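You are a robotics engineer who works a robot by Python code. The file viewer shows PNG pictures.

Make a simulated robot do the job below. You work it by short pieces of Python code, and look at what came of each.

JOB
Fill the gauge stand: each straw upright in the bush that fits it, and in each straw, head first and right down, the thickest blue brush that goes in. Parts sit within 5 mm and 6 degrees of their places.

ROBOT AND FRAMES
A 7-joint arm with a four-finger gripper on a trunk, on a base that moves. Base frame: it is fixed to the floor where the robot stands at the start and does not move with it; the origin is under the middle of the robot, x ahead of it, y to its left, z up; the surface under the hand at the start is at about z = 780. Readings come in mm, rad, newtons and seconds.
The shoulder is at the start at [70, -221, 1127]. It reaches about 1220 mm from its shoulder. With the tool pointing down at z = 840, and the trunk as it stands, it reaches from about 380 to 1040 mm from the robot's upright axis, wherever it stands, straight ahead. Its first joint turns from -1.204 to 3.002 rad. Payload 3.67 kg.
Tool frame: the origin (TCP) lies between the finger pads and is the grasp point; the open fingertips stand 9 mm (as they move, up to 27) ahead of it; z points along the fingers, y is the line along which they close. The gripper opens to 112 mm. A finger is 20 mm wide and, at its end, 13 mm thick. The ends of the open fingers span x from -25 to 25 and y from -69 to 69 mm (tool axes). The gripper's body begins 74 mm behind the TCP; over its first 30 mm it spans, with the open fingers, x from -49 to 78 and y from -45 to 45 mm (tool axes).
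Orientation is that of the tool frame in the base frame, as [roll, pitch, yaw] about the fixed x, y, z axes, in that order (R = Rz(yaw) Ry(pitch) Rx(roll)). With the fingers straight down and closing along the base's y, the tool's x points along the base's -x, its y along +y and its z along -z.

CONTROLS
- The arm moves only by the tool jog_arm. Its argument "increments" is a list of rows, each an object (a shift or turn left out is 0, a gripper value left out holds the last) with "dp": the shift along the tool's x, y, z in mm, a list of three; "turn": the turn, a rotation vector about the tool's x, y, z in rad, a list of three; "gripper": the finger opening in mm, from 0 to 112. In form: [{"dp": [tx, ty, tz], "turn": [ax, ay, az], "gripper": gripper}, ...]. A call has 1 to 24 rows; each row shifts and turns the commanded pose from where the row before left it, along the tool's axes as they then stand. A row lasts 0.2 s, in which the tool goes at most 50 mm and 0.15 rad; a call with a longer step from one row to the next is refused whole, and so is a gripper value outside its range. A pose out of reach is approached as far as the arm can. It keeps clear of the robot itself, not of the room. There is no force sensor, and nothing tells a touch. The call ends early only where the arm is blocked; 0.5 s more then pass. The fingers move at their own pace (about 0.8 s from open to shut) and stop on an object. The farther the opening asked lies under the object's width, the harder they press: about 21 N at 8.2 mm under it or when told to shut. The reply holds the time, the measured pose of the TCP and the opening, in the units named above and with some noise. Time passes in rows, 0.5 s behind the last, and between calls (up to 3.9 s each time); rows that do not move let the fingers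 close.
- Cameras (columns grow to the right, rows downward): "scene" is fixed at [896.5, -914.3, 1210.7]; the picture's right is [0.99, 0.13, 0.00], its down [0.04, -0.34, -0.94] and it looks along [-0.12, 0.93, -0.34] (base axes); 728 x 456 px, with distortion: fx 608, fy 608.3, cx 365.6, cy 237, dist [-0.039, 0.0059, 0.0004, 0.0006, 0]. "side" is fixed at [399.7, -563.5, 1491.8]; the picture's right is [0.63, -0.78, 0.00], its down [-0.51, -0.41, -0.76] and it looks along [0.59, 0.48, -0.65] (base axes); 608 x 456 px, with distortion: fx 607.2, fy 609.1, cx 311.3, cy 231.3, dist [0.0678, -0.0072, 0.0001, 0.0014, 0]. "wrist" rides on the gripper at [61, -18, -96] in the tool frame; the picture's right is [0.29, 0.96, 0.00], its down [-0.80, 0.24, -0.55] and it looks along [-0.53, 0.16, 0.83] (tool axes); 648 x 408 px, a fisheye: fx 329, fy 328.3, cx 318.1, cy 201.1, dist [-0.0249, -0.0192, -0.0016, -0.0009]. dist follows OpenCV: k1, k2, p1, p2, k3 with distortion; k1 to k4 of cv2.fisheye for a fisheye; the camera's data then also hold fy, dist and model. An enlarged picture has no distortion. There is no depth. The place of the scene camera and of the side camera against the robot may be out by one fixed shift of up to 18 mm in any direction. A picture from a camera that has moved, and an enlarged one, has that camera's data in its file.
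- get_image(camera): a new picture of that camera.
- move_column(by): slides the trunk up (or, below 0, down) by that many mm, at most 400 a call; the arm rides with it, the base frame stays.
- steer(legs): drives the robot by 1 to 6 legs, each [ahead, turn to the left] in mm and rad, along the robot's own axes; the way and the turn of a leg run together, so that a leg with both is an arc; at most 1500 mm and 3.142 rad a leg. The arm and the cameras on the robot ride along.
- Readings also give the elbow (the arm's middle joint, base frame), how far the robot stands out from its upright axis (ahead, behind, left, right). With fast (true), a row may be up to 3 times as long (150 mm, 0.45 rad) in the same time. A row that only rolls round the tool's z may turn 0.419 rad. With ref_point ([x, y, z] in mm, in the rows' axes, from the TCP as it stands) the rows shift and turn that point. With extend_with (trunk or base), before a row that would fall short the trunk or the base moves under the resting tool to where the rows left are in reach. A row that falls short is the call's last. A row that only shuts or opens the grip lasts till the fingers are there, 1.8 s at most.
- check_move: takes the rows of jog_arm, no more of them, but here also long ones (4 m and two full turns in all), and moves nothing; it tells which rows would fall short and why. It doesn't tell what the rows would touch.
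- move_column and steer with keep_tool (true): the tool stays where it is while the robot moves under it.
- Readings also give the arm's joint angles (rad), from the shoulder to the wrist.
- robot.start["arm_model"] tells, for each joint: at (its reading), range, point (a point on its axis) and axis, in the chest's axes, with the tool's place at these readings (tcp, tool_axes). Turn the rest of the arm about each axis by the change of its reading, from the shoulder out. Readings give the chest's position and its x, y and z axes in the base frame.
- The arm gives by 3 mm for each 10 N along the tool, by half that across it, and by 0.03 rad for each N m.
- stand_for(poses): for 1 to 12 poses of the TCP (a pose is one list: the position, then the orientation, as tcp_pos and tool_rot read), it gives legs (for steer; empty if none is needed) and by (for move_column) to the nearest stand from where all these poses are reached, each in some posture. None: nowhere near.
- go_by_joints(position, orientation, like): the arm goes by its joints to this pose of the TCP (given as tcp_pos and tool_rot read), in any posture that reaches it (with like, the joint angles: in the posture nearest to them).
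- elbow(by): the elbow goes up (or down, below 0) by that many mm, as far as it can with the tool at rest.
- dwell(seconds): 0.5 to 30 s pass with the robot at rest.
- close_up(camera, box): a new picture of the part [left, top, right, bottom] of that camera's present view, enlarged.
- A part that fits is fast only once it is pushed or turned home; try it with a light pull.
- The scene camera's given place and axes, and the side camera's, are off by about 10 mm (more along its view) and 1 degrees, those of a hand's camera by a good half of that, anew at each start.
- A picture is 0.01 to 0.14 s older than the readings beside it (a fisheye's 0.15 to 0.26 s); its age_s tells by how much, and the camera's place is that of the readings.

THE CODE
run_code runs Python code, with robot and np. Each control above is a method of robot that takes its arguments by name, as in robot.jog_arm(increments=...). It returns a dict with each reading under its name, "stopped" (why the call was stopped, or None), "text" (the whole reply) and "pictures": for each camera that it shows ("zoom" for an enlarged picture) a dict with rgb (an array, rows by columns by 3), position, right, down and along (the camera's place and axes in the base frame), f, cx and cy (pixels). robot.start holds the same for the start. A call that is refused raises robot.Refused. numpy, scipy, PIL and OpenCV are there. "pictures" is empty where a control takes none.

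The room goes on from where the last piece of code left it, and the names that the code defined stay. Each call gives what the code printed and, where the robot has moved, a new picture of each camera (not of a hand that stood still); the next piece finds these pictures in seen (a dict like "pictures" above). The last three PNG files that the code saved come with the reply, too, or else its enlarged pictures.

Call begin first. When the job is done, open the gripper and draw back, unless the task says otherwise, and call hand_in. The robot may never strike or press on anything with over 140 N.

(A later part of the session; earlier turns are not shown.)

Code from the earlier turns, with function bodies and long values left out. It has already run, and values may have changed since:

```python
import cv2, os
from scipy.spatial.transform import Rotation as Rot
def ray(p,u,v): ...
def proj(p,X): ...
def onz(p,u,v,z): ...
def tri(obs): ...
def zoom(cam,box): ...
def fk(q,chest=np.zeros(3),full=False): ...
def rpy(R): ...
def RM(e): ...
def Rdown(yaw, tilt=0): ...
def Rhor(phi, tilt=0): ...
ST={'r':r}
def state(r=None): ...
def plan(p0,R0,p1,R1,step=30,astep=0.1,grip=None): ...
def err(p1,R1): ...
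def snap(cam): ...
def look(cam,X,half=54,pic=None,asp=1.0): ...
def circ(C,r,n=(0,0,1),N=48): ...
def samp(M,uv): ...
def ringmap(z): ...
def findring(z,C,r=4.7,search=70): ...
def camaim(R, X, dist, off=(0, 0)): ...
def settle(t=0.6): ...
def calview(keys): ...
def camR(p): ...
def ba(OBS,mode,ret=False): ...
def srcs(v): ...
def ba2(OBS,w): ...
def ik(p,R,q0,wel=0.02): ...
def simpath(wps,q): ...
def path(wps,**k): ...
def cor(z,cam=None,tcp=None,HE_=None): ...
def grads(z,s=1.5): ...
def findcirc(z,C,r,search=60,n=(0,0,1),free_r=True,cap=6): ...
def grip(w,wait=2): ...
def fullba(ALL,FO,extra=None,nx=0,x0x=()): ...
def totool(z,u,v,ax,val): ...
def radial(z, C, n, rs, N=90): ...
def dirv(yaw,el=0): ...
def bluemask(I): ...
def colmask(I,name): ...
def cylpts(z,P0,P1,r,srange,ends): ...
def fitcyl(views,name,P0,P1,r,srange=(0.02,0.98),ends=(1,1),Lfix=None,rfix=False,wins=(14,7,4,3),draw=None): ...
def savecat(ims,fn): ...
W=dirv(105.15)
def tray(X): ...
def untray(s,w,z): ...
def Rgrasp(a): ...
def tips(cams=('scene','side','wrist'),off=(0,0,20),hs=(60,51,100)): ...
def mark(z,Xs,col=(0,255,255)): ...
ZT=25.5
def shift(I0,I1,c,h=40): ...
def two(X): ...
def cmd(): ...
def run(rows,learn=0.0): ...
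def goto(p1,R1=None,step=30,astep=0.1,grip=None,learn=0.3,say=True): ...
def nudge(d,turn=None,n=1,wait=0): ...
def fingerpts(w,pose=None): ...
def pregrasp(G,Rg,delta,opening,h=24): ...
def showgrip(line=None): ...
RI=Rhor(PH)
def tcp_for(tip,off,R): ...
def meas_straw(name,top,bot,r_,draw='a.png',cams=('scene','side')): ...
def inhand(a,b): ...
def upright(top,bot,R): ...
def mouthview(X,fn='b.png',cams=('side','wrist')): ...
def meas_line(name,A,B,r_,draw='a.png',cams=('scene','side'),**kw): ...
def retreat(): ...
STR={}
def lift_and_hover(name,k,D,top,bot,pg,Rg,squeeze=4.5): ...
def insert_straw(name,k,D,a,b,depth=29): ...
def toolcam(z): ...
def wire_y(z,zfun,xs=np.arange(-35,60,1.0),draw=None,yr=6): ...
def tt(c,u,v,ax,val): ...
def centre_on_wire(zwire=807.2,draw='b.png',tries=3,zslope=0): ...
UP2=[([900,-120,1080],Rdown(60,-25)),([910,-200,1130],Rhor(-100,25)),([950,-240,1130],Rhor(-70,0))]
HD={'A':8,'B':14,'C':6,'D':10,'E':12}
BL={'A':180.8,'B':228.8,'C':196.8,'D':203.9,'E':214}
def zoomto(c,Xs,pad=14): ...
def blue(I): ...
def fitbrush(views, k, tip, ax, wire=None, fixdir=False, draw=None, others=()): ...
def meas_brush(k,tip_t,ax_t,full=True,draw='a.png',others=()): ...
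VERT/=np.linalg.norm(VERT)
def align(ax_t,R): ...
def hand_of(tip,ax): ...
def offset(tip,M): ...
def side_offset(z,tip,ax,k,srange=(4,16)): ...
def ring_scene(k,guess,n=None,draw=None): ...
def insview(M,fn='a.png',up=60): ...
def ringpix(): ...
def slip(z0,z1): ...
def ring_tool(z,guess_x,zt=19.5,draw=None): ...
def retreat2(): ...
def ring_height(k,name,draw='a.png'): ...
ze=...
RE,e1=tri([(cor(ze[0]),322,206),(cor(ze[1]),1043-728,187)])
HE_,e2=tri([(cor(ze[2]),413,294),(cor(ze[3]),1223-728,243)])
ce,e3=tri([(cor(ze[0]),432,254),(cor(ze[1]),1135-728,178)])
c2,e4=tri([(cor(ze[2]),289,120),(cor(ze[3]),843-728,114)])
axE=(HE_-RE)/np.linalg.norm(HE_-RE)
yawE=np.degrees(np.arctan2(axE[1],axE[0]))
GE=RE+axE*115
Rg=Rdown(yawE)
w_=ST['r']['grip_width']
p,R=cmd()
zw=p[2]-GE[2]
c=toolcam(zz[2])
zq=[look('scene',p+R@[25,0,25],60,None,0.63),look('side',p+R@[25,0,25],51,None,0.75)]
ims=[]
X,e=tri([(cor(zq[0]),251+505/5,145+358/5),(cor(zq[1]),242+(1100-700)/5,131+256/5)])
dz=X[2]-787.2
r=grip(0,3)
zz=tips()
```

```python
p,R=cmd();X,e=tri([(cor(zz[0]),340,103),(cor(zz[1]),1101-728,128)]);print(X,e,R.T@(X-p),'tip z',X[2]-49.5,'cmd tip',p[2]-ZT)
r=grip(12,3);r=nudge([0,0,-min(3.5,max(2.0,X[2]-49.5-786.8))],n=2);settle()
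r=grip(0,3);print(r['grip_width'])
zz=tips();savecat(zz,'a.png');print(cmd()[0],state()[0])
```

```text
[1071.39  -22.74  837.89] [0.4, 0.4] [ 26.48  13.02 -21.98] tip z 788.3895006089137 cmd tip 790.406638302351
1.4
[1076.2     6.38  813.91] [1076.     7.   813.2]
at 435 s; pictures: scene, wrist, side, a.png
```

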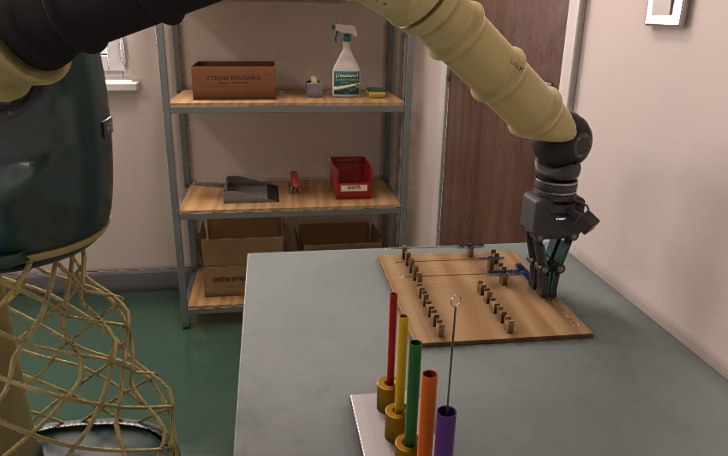

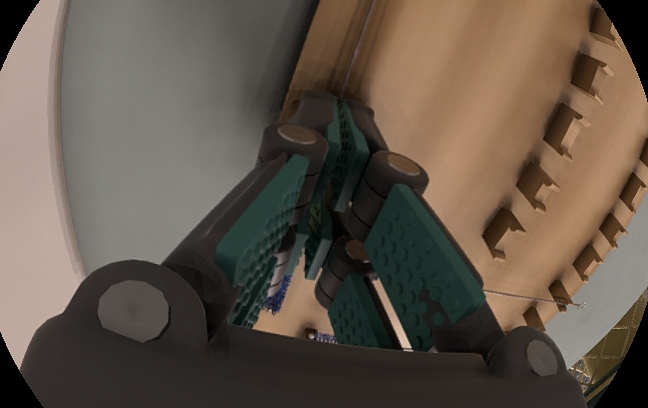

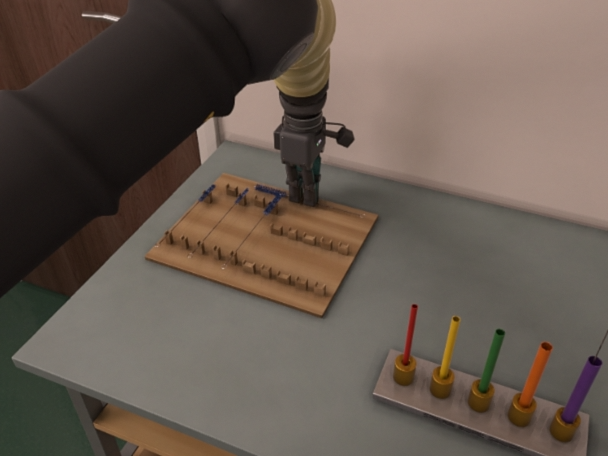

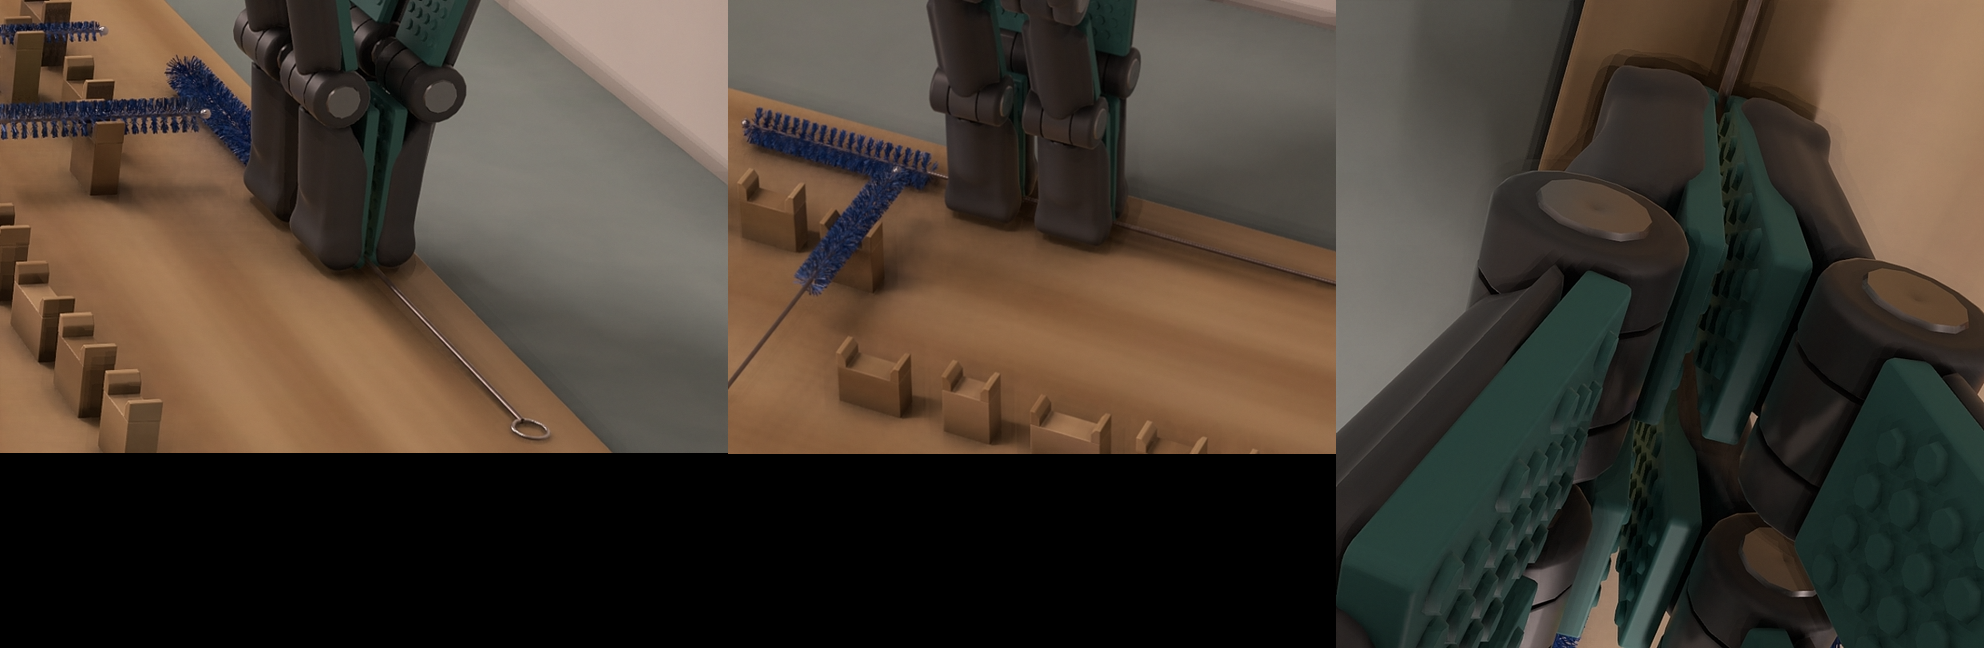

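```python
r=goto(cmd()[0]+[0,0,7],None,step=1.5,learn=0);settle()
p,R=cmd();zz=[zoomto(c,[p+R@[120,0,22],p+R@[-100,0,22]]) for c in('scene','side')];savecat(zz,'a.png');print(ST['r']['grip_width'])
```

```text
at [1076.     5.6  822. ] err [ 0.2   0.78 -1.09] [ 0.03  0.03 -0.24] g 1.4 q [ 2.    0.39  0.48  1.26 -0.76 -0.95 -1.23]
1.4
at 437 s; pictures: scene, wrist, side, a.png
```

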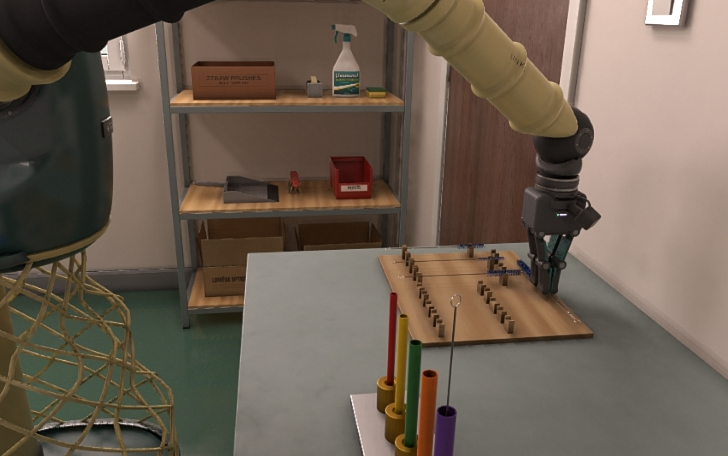

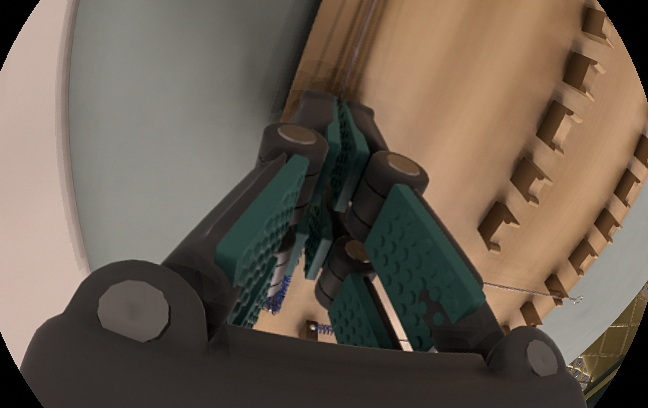

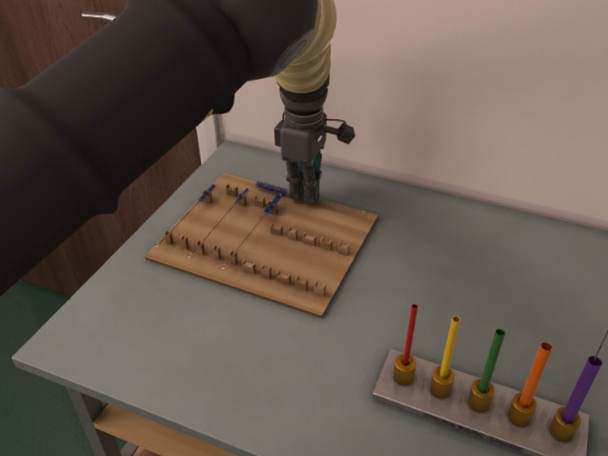

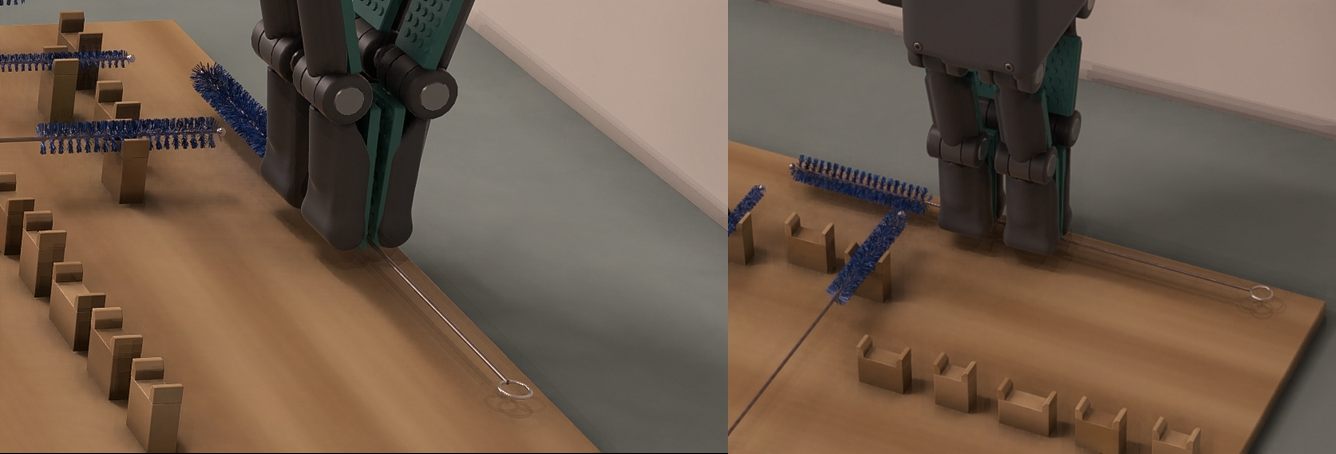

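```python
r=goto(cmd()[0]+[0,0,45],None,step=8,learn=0.2,say=False)
Rp=Rdown(15.15,-2.2)
Gp=untray(110.5,123.6,807.2)
r=goto(Gp+[0,0,23.5+38],Rp,step=10,astep=0.06);r=goto(Gp+[0,0,23.5+16],Rp,step=6);settle()
p,R=cmd();ps=snap('scene');pd=snap('side')
ring=p+R@[115,0,28];ball=p+R@[-99,0,19.5]
zr=[look('scene',ring+[15,0,-8],60,ps,0.63),look('side',ring+[15,0,-8],51,pd,0.75)]
zb=[look('scene',ball+[-25,0,-8],60,ps,0.63),look('side',ball+[-25,0,-8],51,pd,0.75)]
savecat([mark(z,[ring]) for z in zr],'a.png');savecat([mark(z,[ball]) for z in zb],'b.png')
```

```text
at [953.5  44.7 869. ] err [-1.14 -1.12 -0.3 ] [ 0.01 -0.15  0.05] g 1.4 q [ 2.28  0.14  0.17  1.61 -0.32 -0.74  0.26]
at [952.4  42.4 847.7] err [-0.04  1.18 -1.  ] [-0.05  0.07  0.05] g 1.4 q [ 2.25  0.13  0.16  1.62 -0.32 -0.71  0.26]
at 446 s; pictures: scene, wrist, side, a.png, b.png
```

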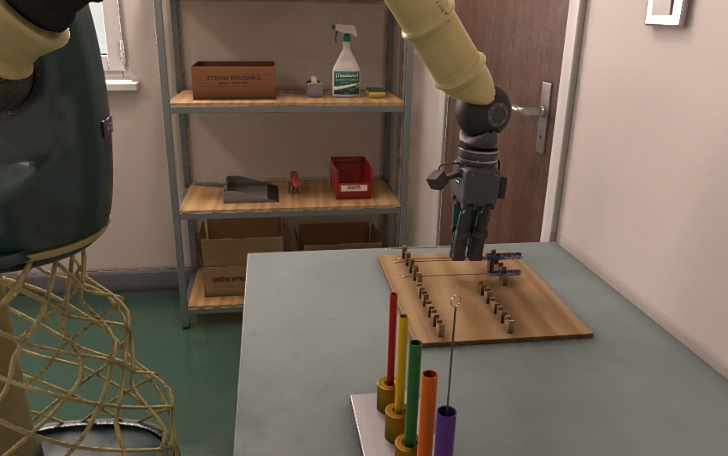

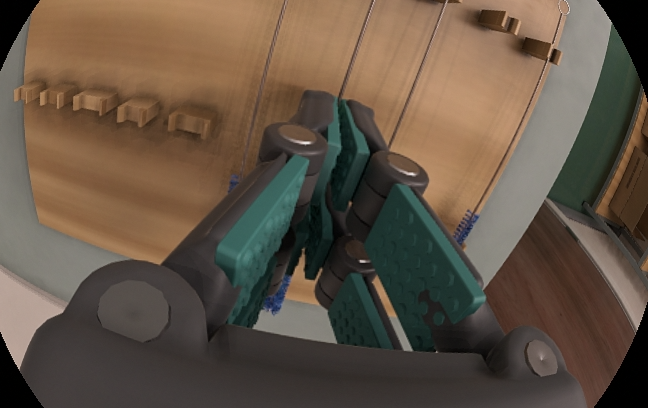

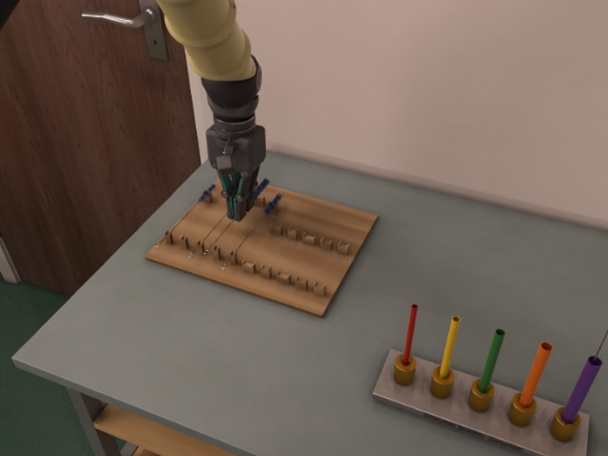

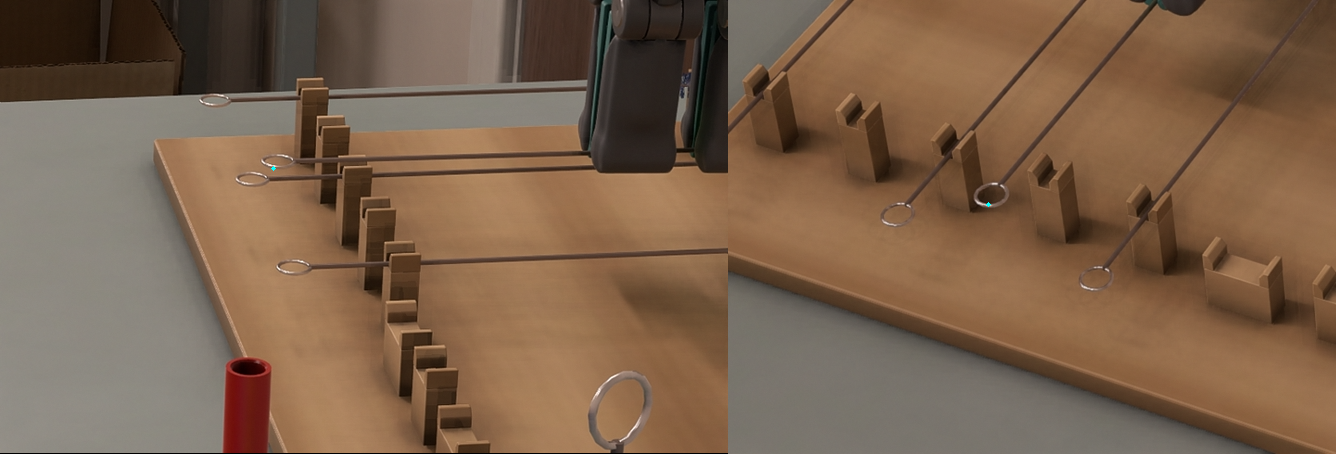

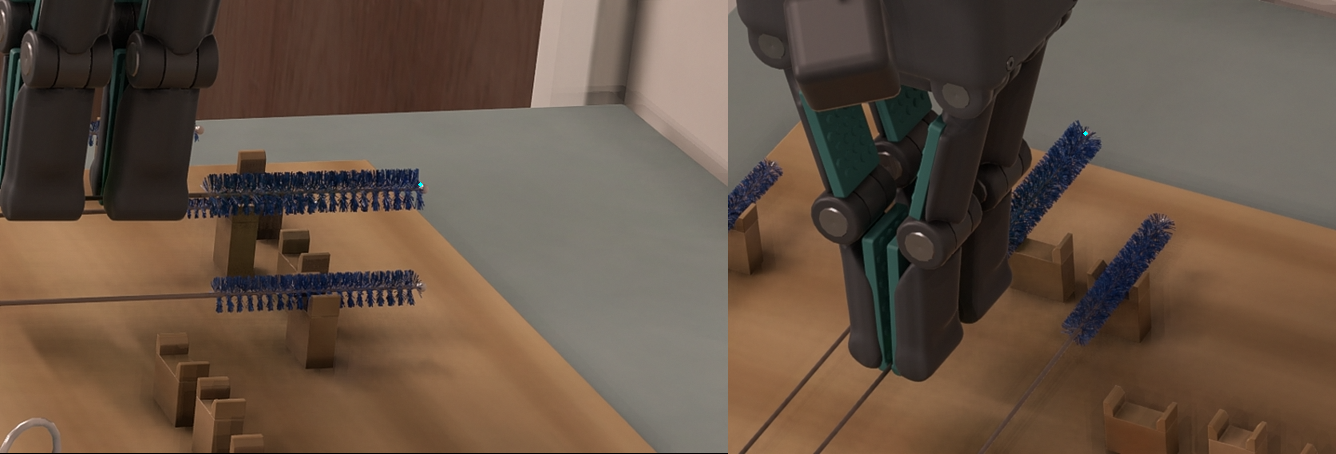

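```python
rE=tri([(cor(zr[0]),278,161),(cor(zr[1]),991-728,195)]);rC=tri([(cor(zr[0]),252,179),(cor(zr[1]),897-728,214)]);rD=tri([(cor(zr[0]),294,267),(cor(zr[1]),1095-728,278)])
bE=tri([(cor(zb[0]),422,188),(cor(zb[1]),1087-728,133)]);bD=tri([(cor(zb[0]),420,287),(cor(zb[1]),1163-728,222)])
for n_,v in [('rE',rE),('rC',rC),('rD',rD),('bE',bE),('bD',bD)]:print(n_,tray(v[0]),v[1])
print('slot',tray(onz(cor(zr[1]),1044-728,186,806.4)), tray(onz(cor(zr[1]),1143-728,217,806.4)),tray(onz(cor(zr[1]),948-728,155,806.4)))
```

```text
rE [ -4.3  122.74 825.75] [0.0, 0.0]
rC [ -5.07 154.32 807.37] [0.1, 0.1]
rD [ -5.04  92.59 807.25] [0.1, 0.1]
bE [209.5  123.03 822.9 ] [0.3, 0.3]
bD [198.47  92.3  805.85] [0.1, 0.1]
slot [ 21.71 124.08 806.4 ] [ 21.75  93.05 806.4 ] [ 22.01 154.95 806.4 ]
at 446 s; pictures: none, as the robot has not moved
```

```python
p,R=cmd();R1=R@Rot.from_euler('y',-0.35,degrees=True).as_matrix()
r=goto(p+0.7*W+[0,0,-9],R1,step=3,learn=0);r=nudge([0,0,-8.2],n=5);settle()
p,R=cmd();ring=p+R@[115,0,25.5];ball=p+R@[-99,0,20]
zr=[look('scene',ring+[15,0,0],60,ps,0.63),look('side',ring+[15,0,0],51,pd,0.75)]
zb=[look('scene',ball+[-25,0,0],60,ps,0.63),look('side',ball+[-25,0,0],51,pd,0.75)]
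savecat([mark(z,[untray(-4.5,123.45,807.3)]) for z in zr],'a.png');savecat([mark(z,[untray(209.4,123.3,805.8)]) for z in zb],'b.png')
```

```text
at [951.7  44.9 839.5] err [ 0.49 -1.   -1.5 ] [-0.09 -0.21 -0.02] g 1.4 q [ 2.24  0.13  0.16  1.62 -0.32 -0.69  0.26]
at 450 s; pictures: scene, wrist, side, a.png, b.png
```

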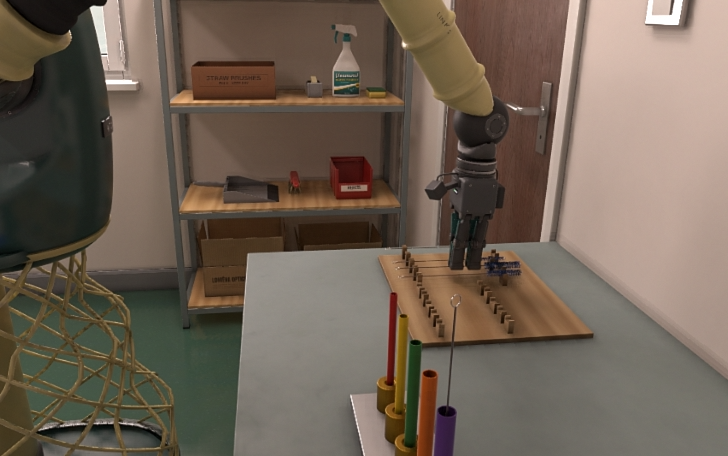

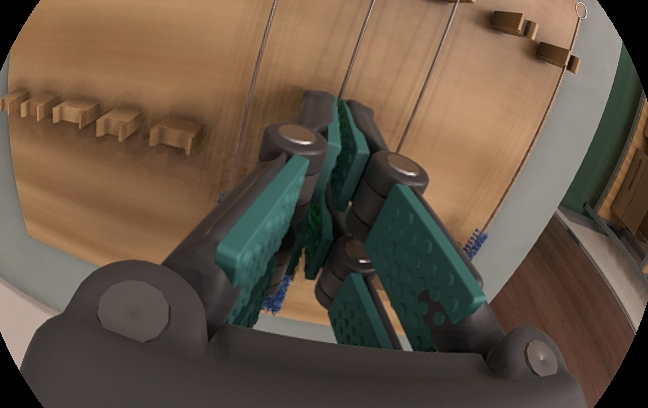

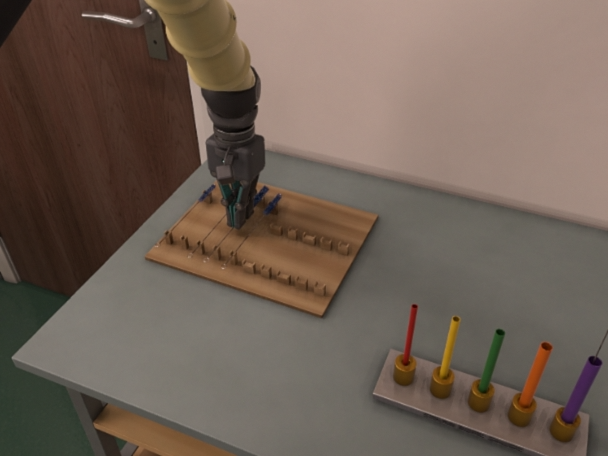

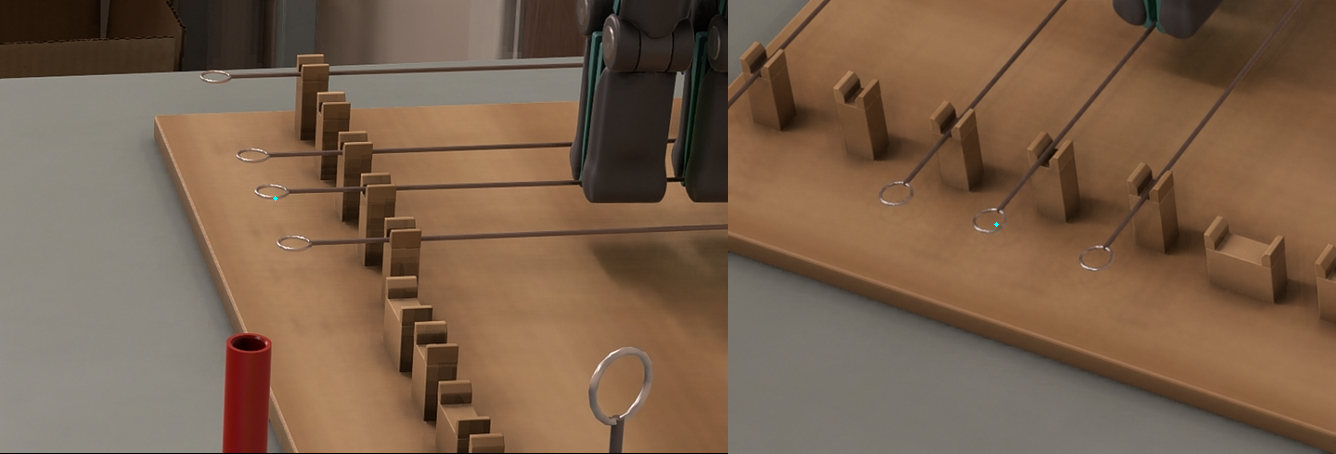

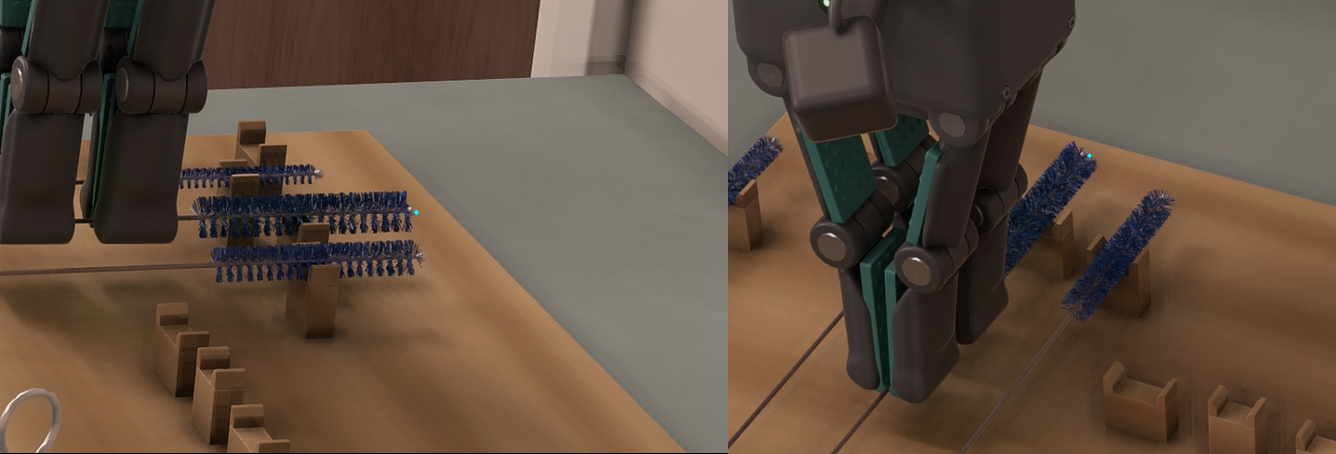

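```python
r=nudge(-0.6*W+[0,0,-1.0]);r=grip(15,4);r=nudge([0,0,14],n=3)
Rg=Rdown(15.15);G=untray(58,123.45,807.2)
pg=pregrasp(G,Rg,5,15,h=12)
savecat(tips(),'c.png')
r=goto(pg,Rg,step=4,learn=0);settle()
z=centre_on_wire()
r=grip(0,3);print(r['grip_width'])
savecat(tips(),'a.png')
```

```text
at [901.9  30.6 853. ] err [-0.18 -0.88 -1.3 ] [0.   0.12 0.1 ] g 14.5 q [ 2.33  0.12  0.13  1.79 -0.33 -0.58  0.29]
at [902.   29.1 841.7] err [-0.28  0.62 -2.  ] [0.03 0.01 0.1 ] g 14.5 q [ 2.31  0.12  0.13  1.78 -0.33 -0.56  0.28]
at [901.6  30.1 826.7] err [ 0.12 -0.38  1.  ] [-0.   -0.12 -0.01] g 14.5 q [ 2.29  0.11  0.12  1.78 -0.33 -0.55  0.29]
wire 12.6 0.8 0.002
1.1
at 458 s; pictures: scene, wrist, side, c.png, b.png, a.png
```

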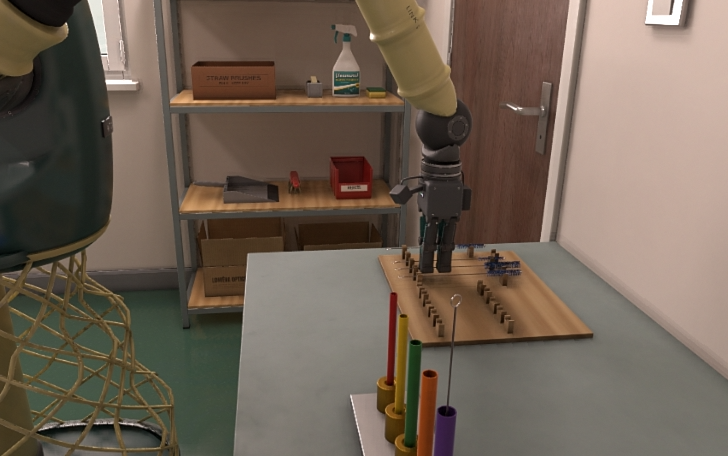

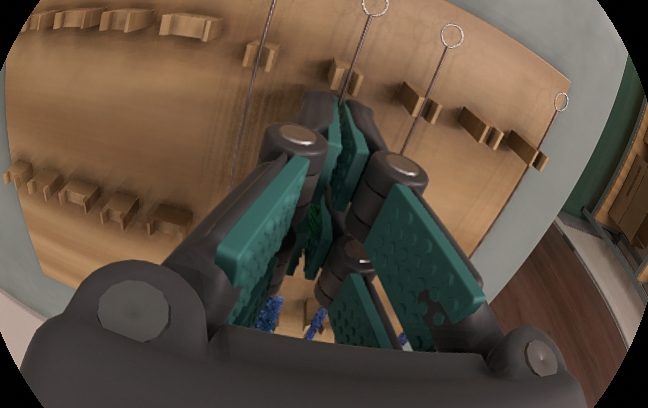

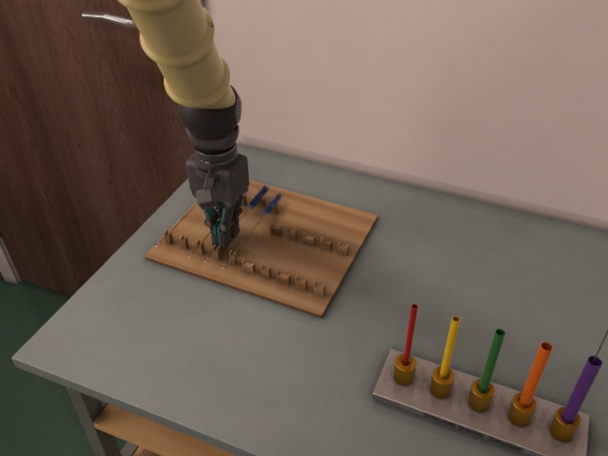

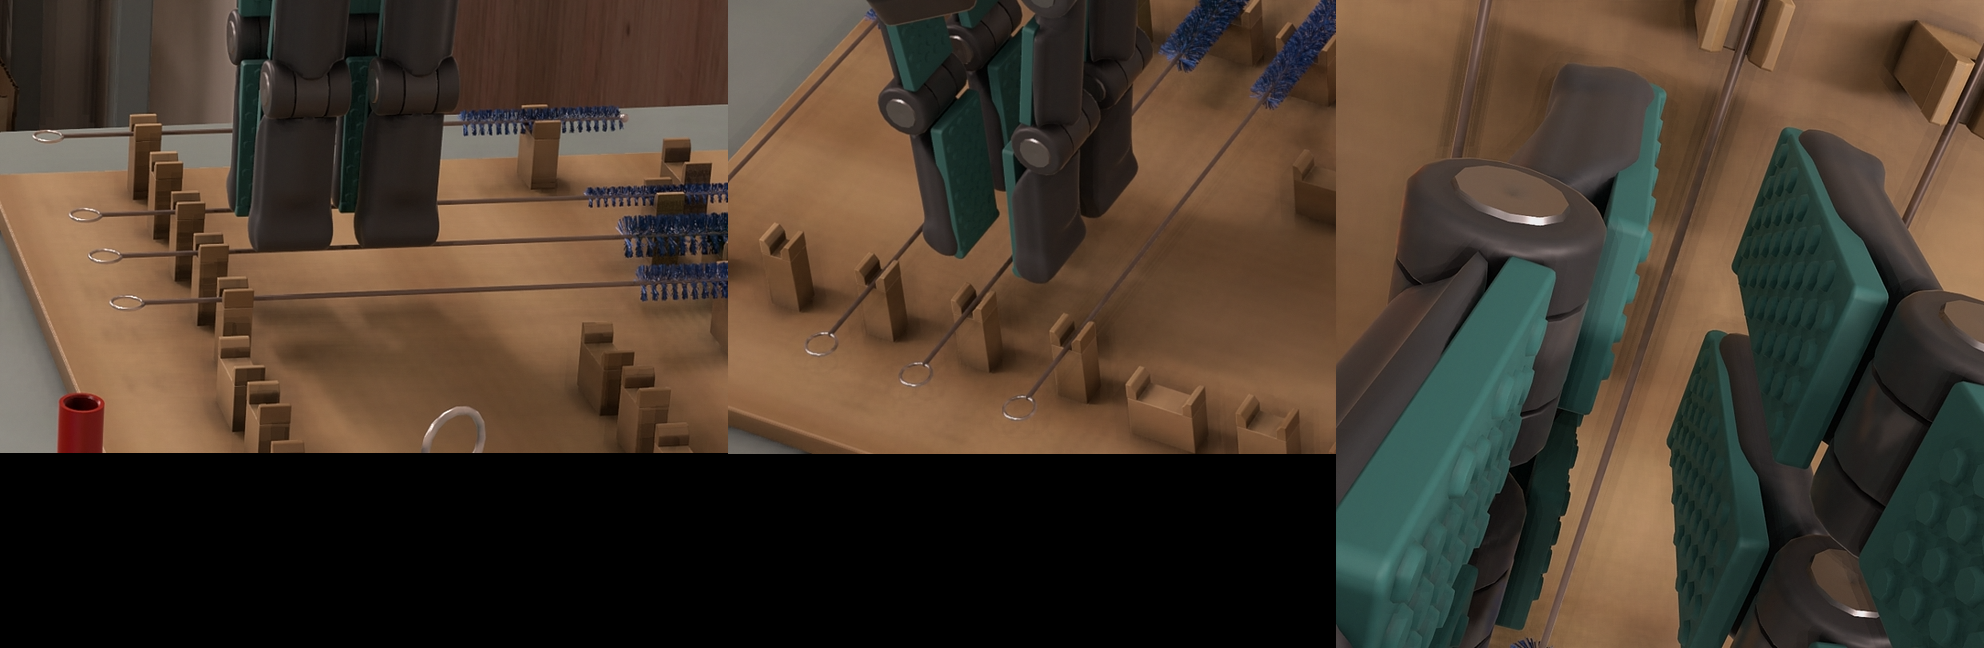

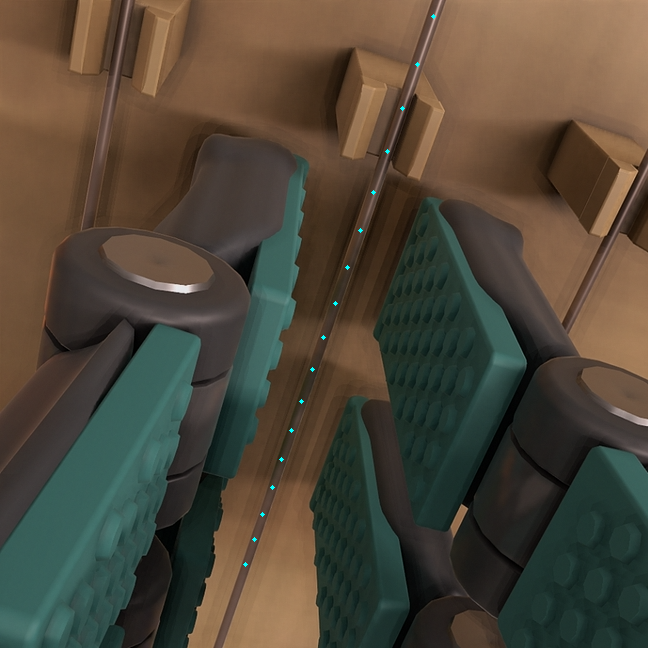

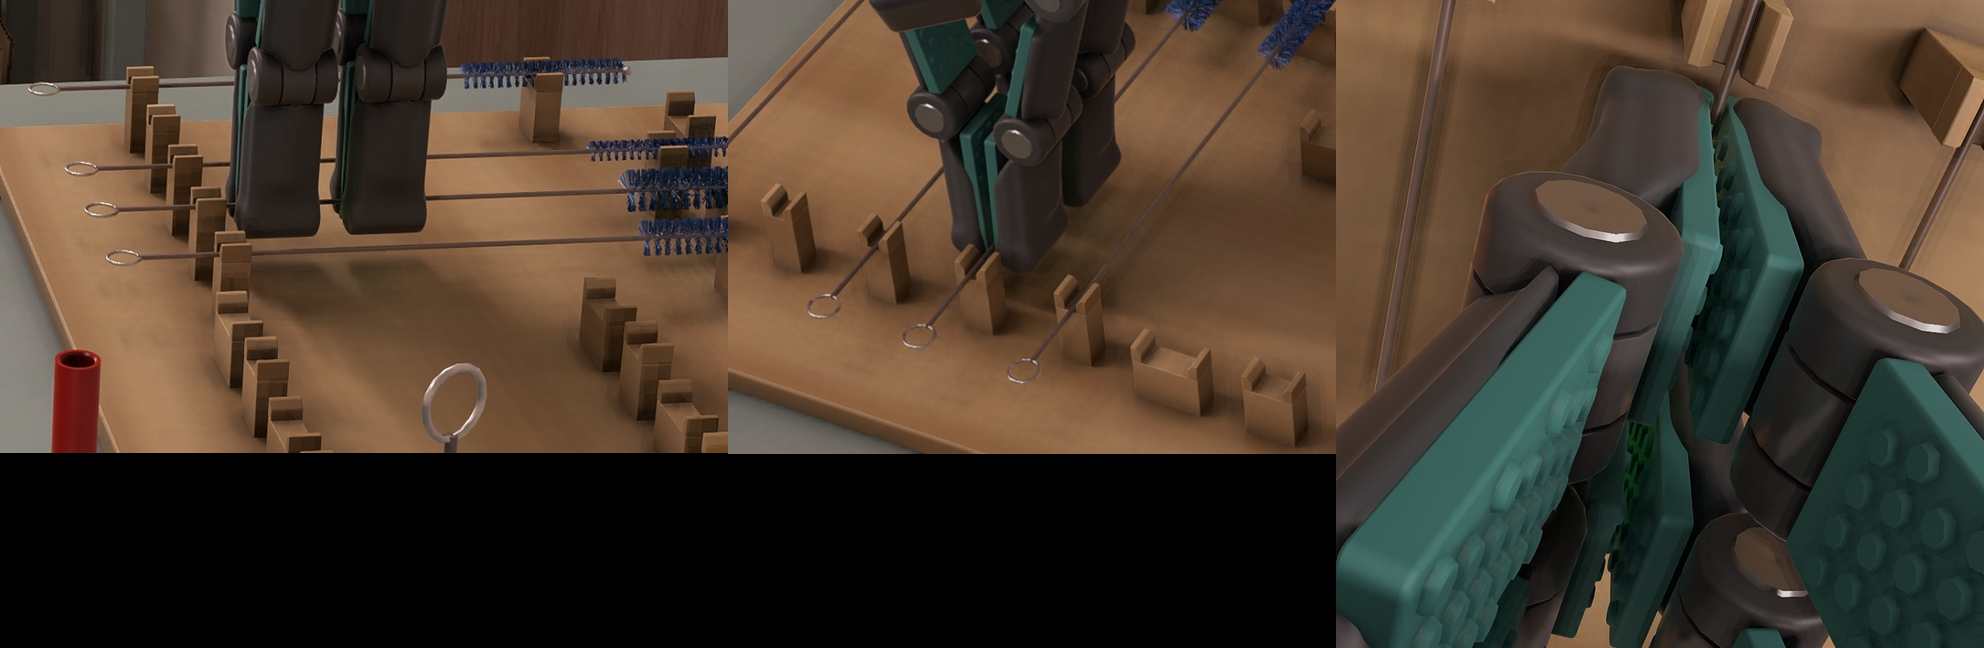

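```python
def mouth_offset(k,M,tip_t,ax_t,fn='b.png'):
    p,R=cmd();tip=p+R@tip_t;h=offset(tip,M)[1]
    zs=[look('scene',M+[0,0,14],60,None,0.63),look('side',M+[0,0,14],51,None,0.75)]
    o1,w1,n1=side_offset(zs[0],M+VERT*h,VERT,k,(5,20));o2,w2,n2=side_offset(zs[1],M+VERT*h,VERT,k,(5,20))
    e=np.linalg.solve(np.array([n1,n2,VERT]),[o1,o2,0]);print('widths',round(w1,1),round(w2,1),'offset',e,'height',round(h,1))
    ims=[]
    for z in zs:
        im=z['rgb'].copy()
        for q in proj(cor(z),np.vstack([circ(M,HD[k]/2,N=12),M+e+np.outer([h,h+25],VERT)])):cv2.circle(im,(int(round(q[0])),int(round(q[1]))),1,(0,255,255),-1)
        ims.append(im)
    savecat(ims,fn);return e,h,(w1,w2)
def brush_hover(k,name):
    assert ST['r']['grip_width']<2.2
    goto(cmd()[0]+[0,0,8],None,step=2,learn=0,say=False);goto(cmd()[0]+[0,0,22],None,step=6,learn=0,say=False)
    goto([890,min(cmd()[0][1],20),980],None,step=20,say=False);path(UP2,say=False,astep=0.08)
    L_=BL[k]-63;goto([965,-340,955+L_],RI);settle()
    tip,ax=meas_brush(k,np.array([-L_,-0.5,19.5]),np.array([1.,0,0]))
    tip_t,ax_t=hand_of(tip,ax);tip_t=tip_t+ax_t*(-L_-tip_t[0]);R1=align(ax_t,cmd()[1]);M=STR[name][0]
    goto(tcp_for(M+[25,15,45],tip_t,R1),R1,say=False,learn=0);goto(tcp_for(M+[0,0,25],tip_t,R1),R1,step=12,say=False,learn=0)
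    goto(tcp_for(M+[0,0,8],tip_t,R1),R1,step=6,learn=0);settle()
    e,h,w=mouth_offset(k,M,tip_t,ax_t)
    return tip_t,ax_t,e,h
tip_t,ax_t,e,h=brush_hover('E','orange')
```

```text
at [ 964.5 -341.2 1102.5] err [0.5 1.2 3.5] [-0.09  0.26  0.11] g 1.1 q [ 2.48  0.04 -0.31  2.05 -2.14 -1.18 -0.27]
tip [ 977.83 -355.24  955.53] lean [0.43 0.03] ([11, 12], array([-0.2,  0.2]), 0.19) | in hand [-149.43   -0.88   19.64] [100.    -0.76   0.46]
at [ 887.6 -473.7 1091.5] err [-0.01  0.11  0.64] [-0.06 -0.    0.13] g 1.1 q [ 2.54  0.19 -0.51  2.19 -2.44 -1.22 -0.1 ]
widths 11.6 11.6 offset [-0.69  0.92  0.  ] height 8.0
at 476 s; pictures: scene, wrist, side, a.png, b.png
```

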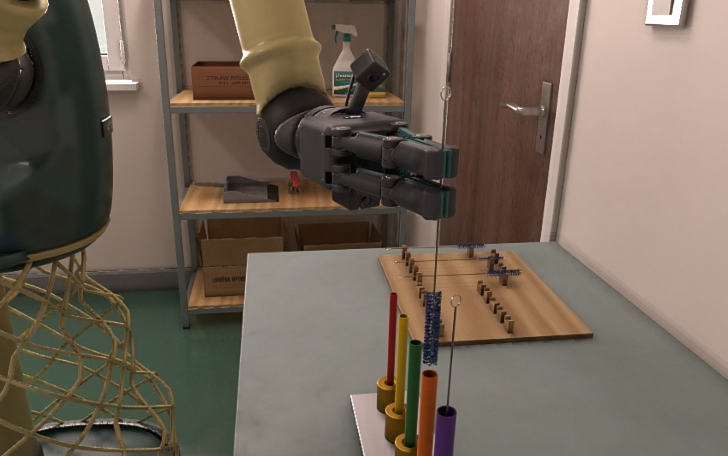

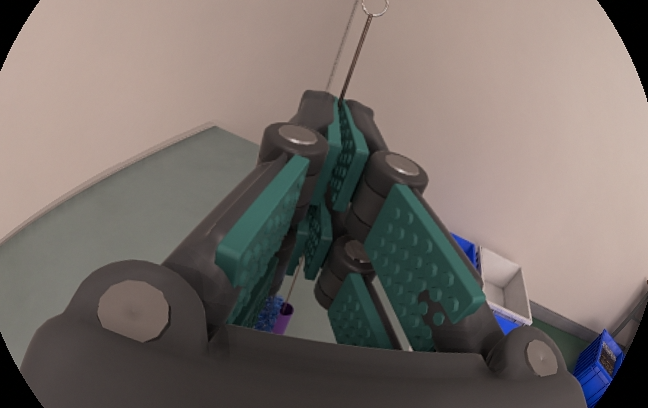

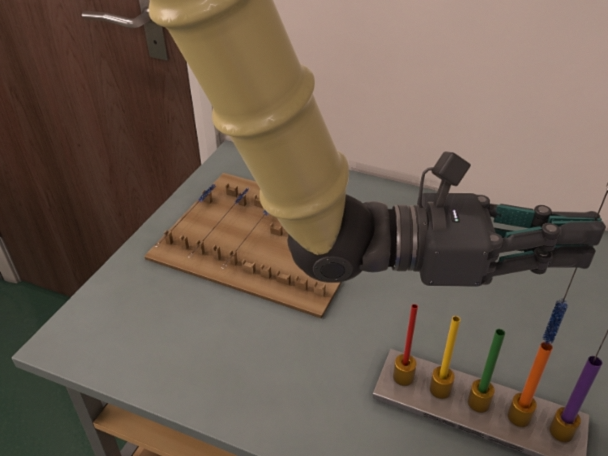

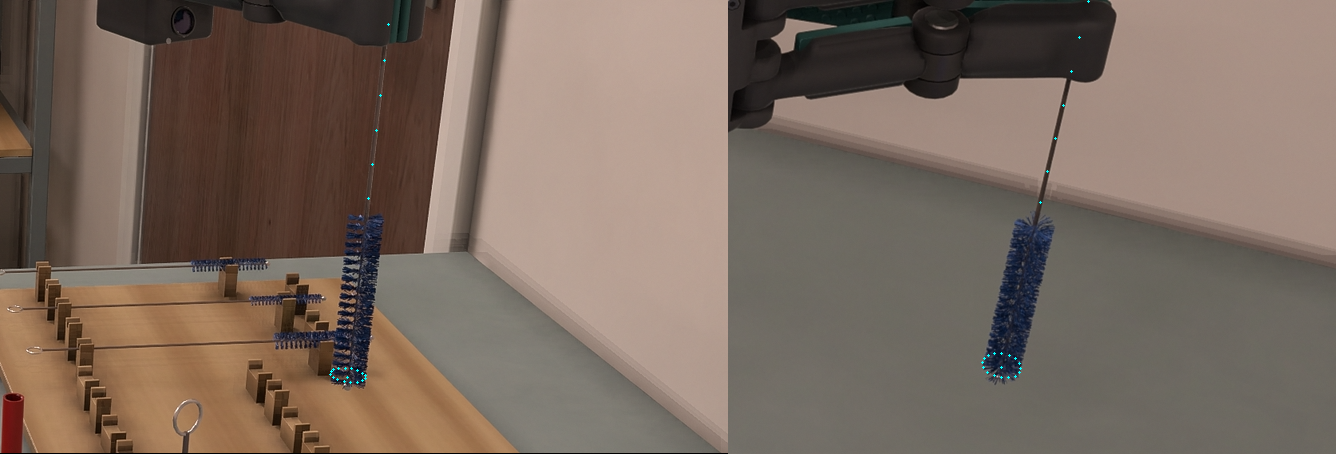

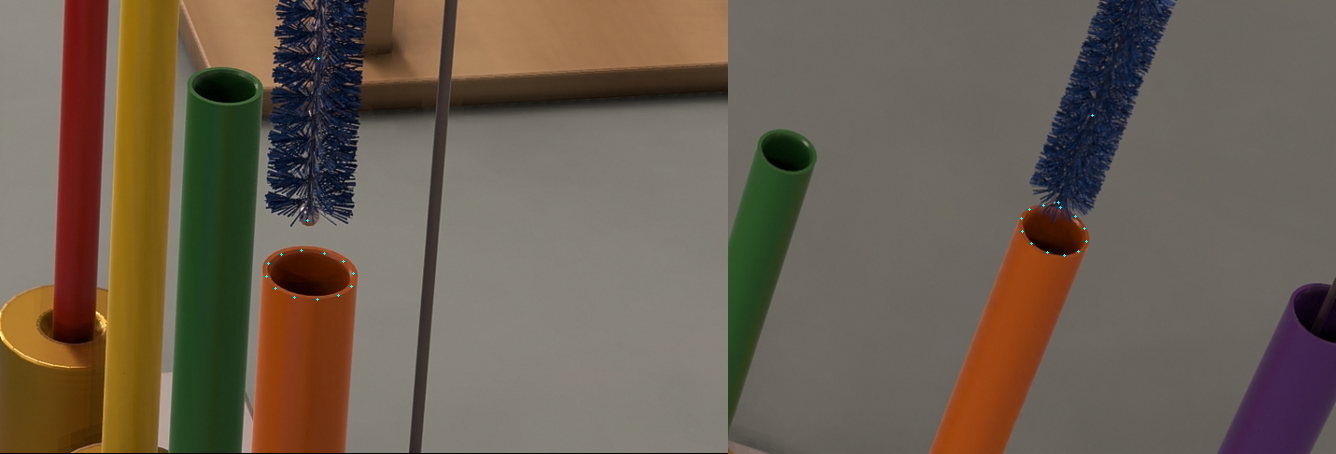

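```python
def brush_enter(k,name,tip_t,ax_t,e,h,tol=0.6):
    M=STR[name][0]
    for i in range(4):
        if np.linalg.norm(e)<tol:break
        nudge(-0.9*e+[0,0,-(h-5.5)]);settle(0.5);e,h,w=mouth_offset(k,M,tip_t,ax_t)
    assert np.linalg.norm(e)<1.0
    w0=ringpix()
    nudge([0,0,-(h+5)],n=8);settle(0.5);s=slip(w0,ringpix());print('slip px',s,state()[0]-cmd()[0])
    if np.abs(s).max()<8:
        nudge([0,0,-10],n=6);settle(0.5);s=slip(w0,ringpix());print('slip px',s,state()[0]-cmd()[0])
    insview(M);return w0
w0=brush_enter('E','orange',tip_t,ax_t,e,h)
```

```text
widths 11.7 11.6 offset [-0.25  0.07  0.  ] height 5.5
slip px [ 0.01 -0.01] [-0.21  0.82 -0.64]
slip px [ 0.02 -0.01] [-1.11 -0.98 -0.54]
at 481 s; pictures: scene, wrist, side, b.png, a.png
```

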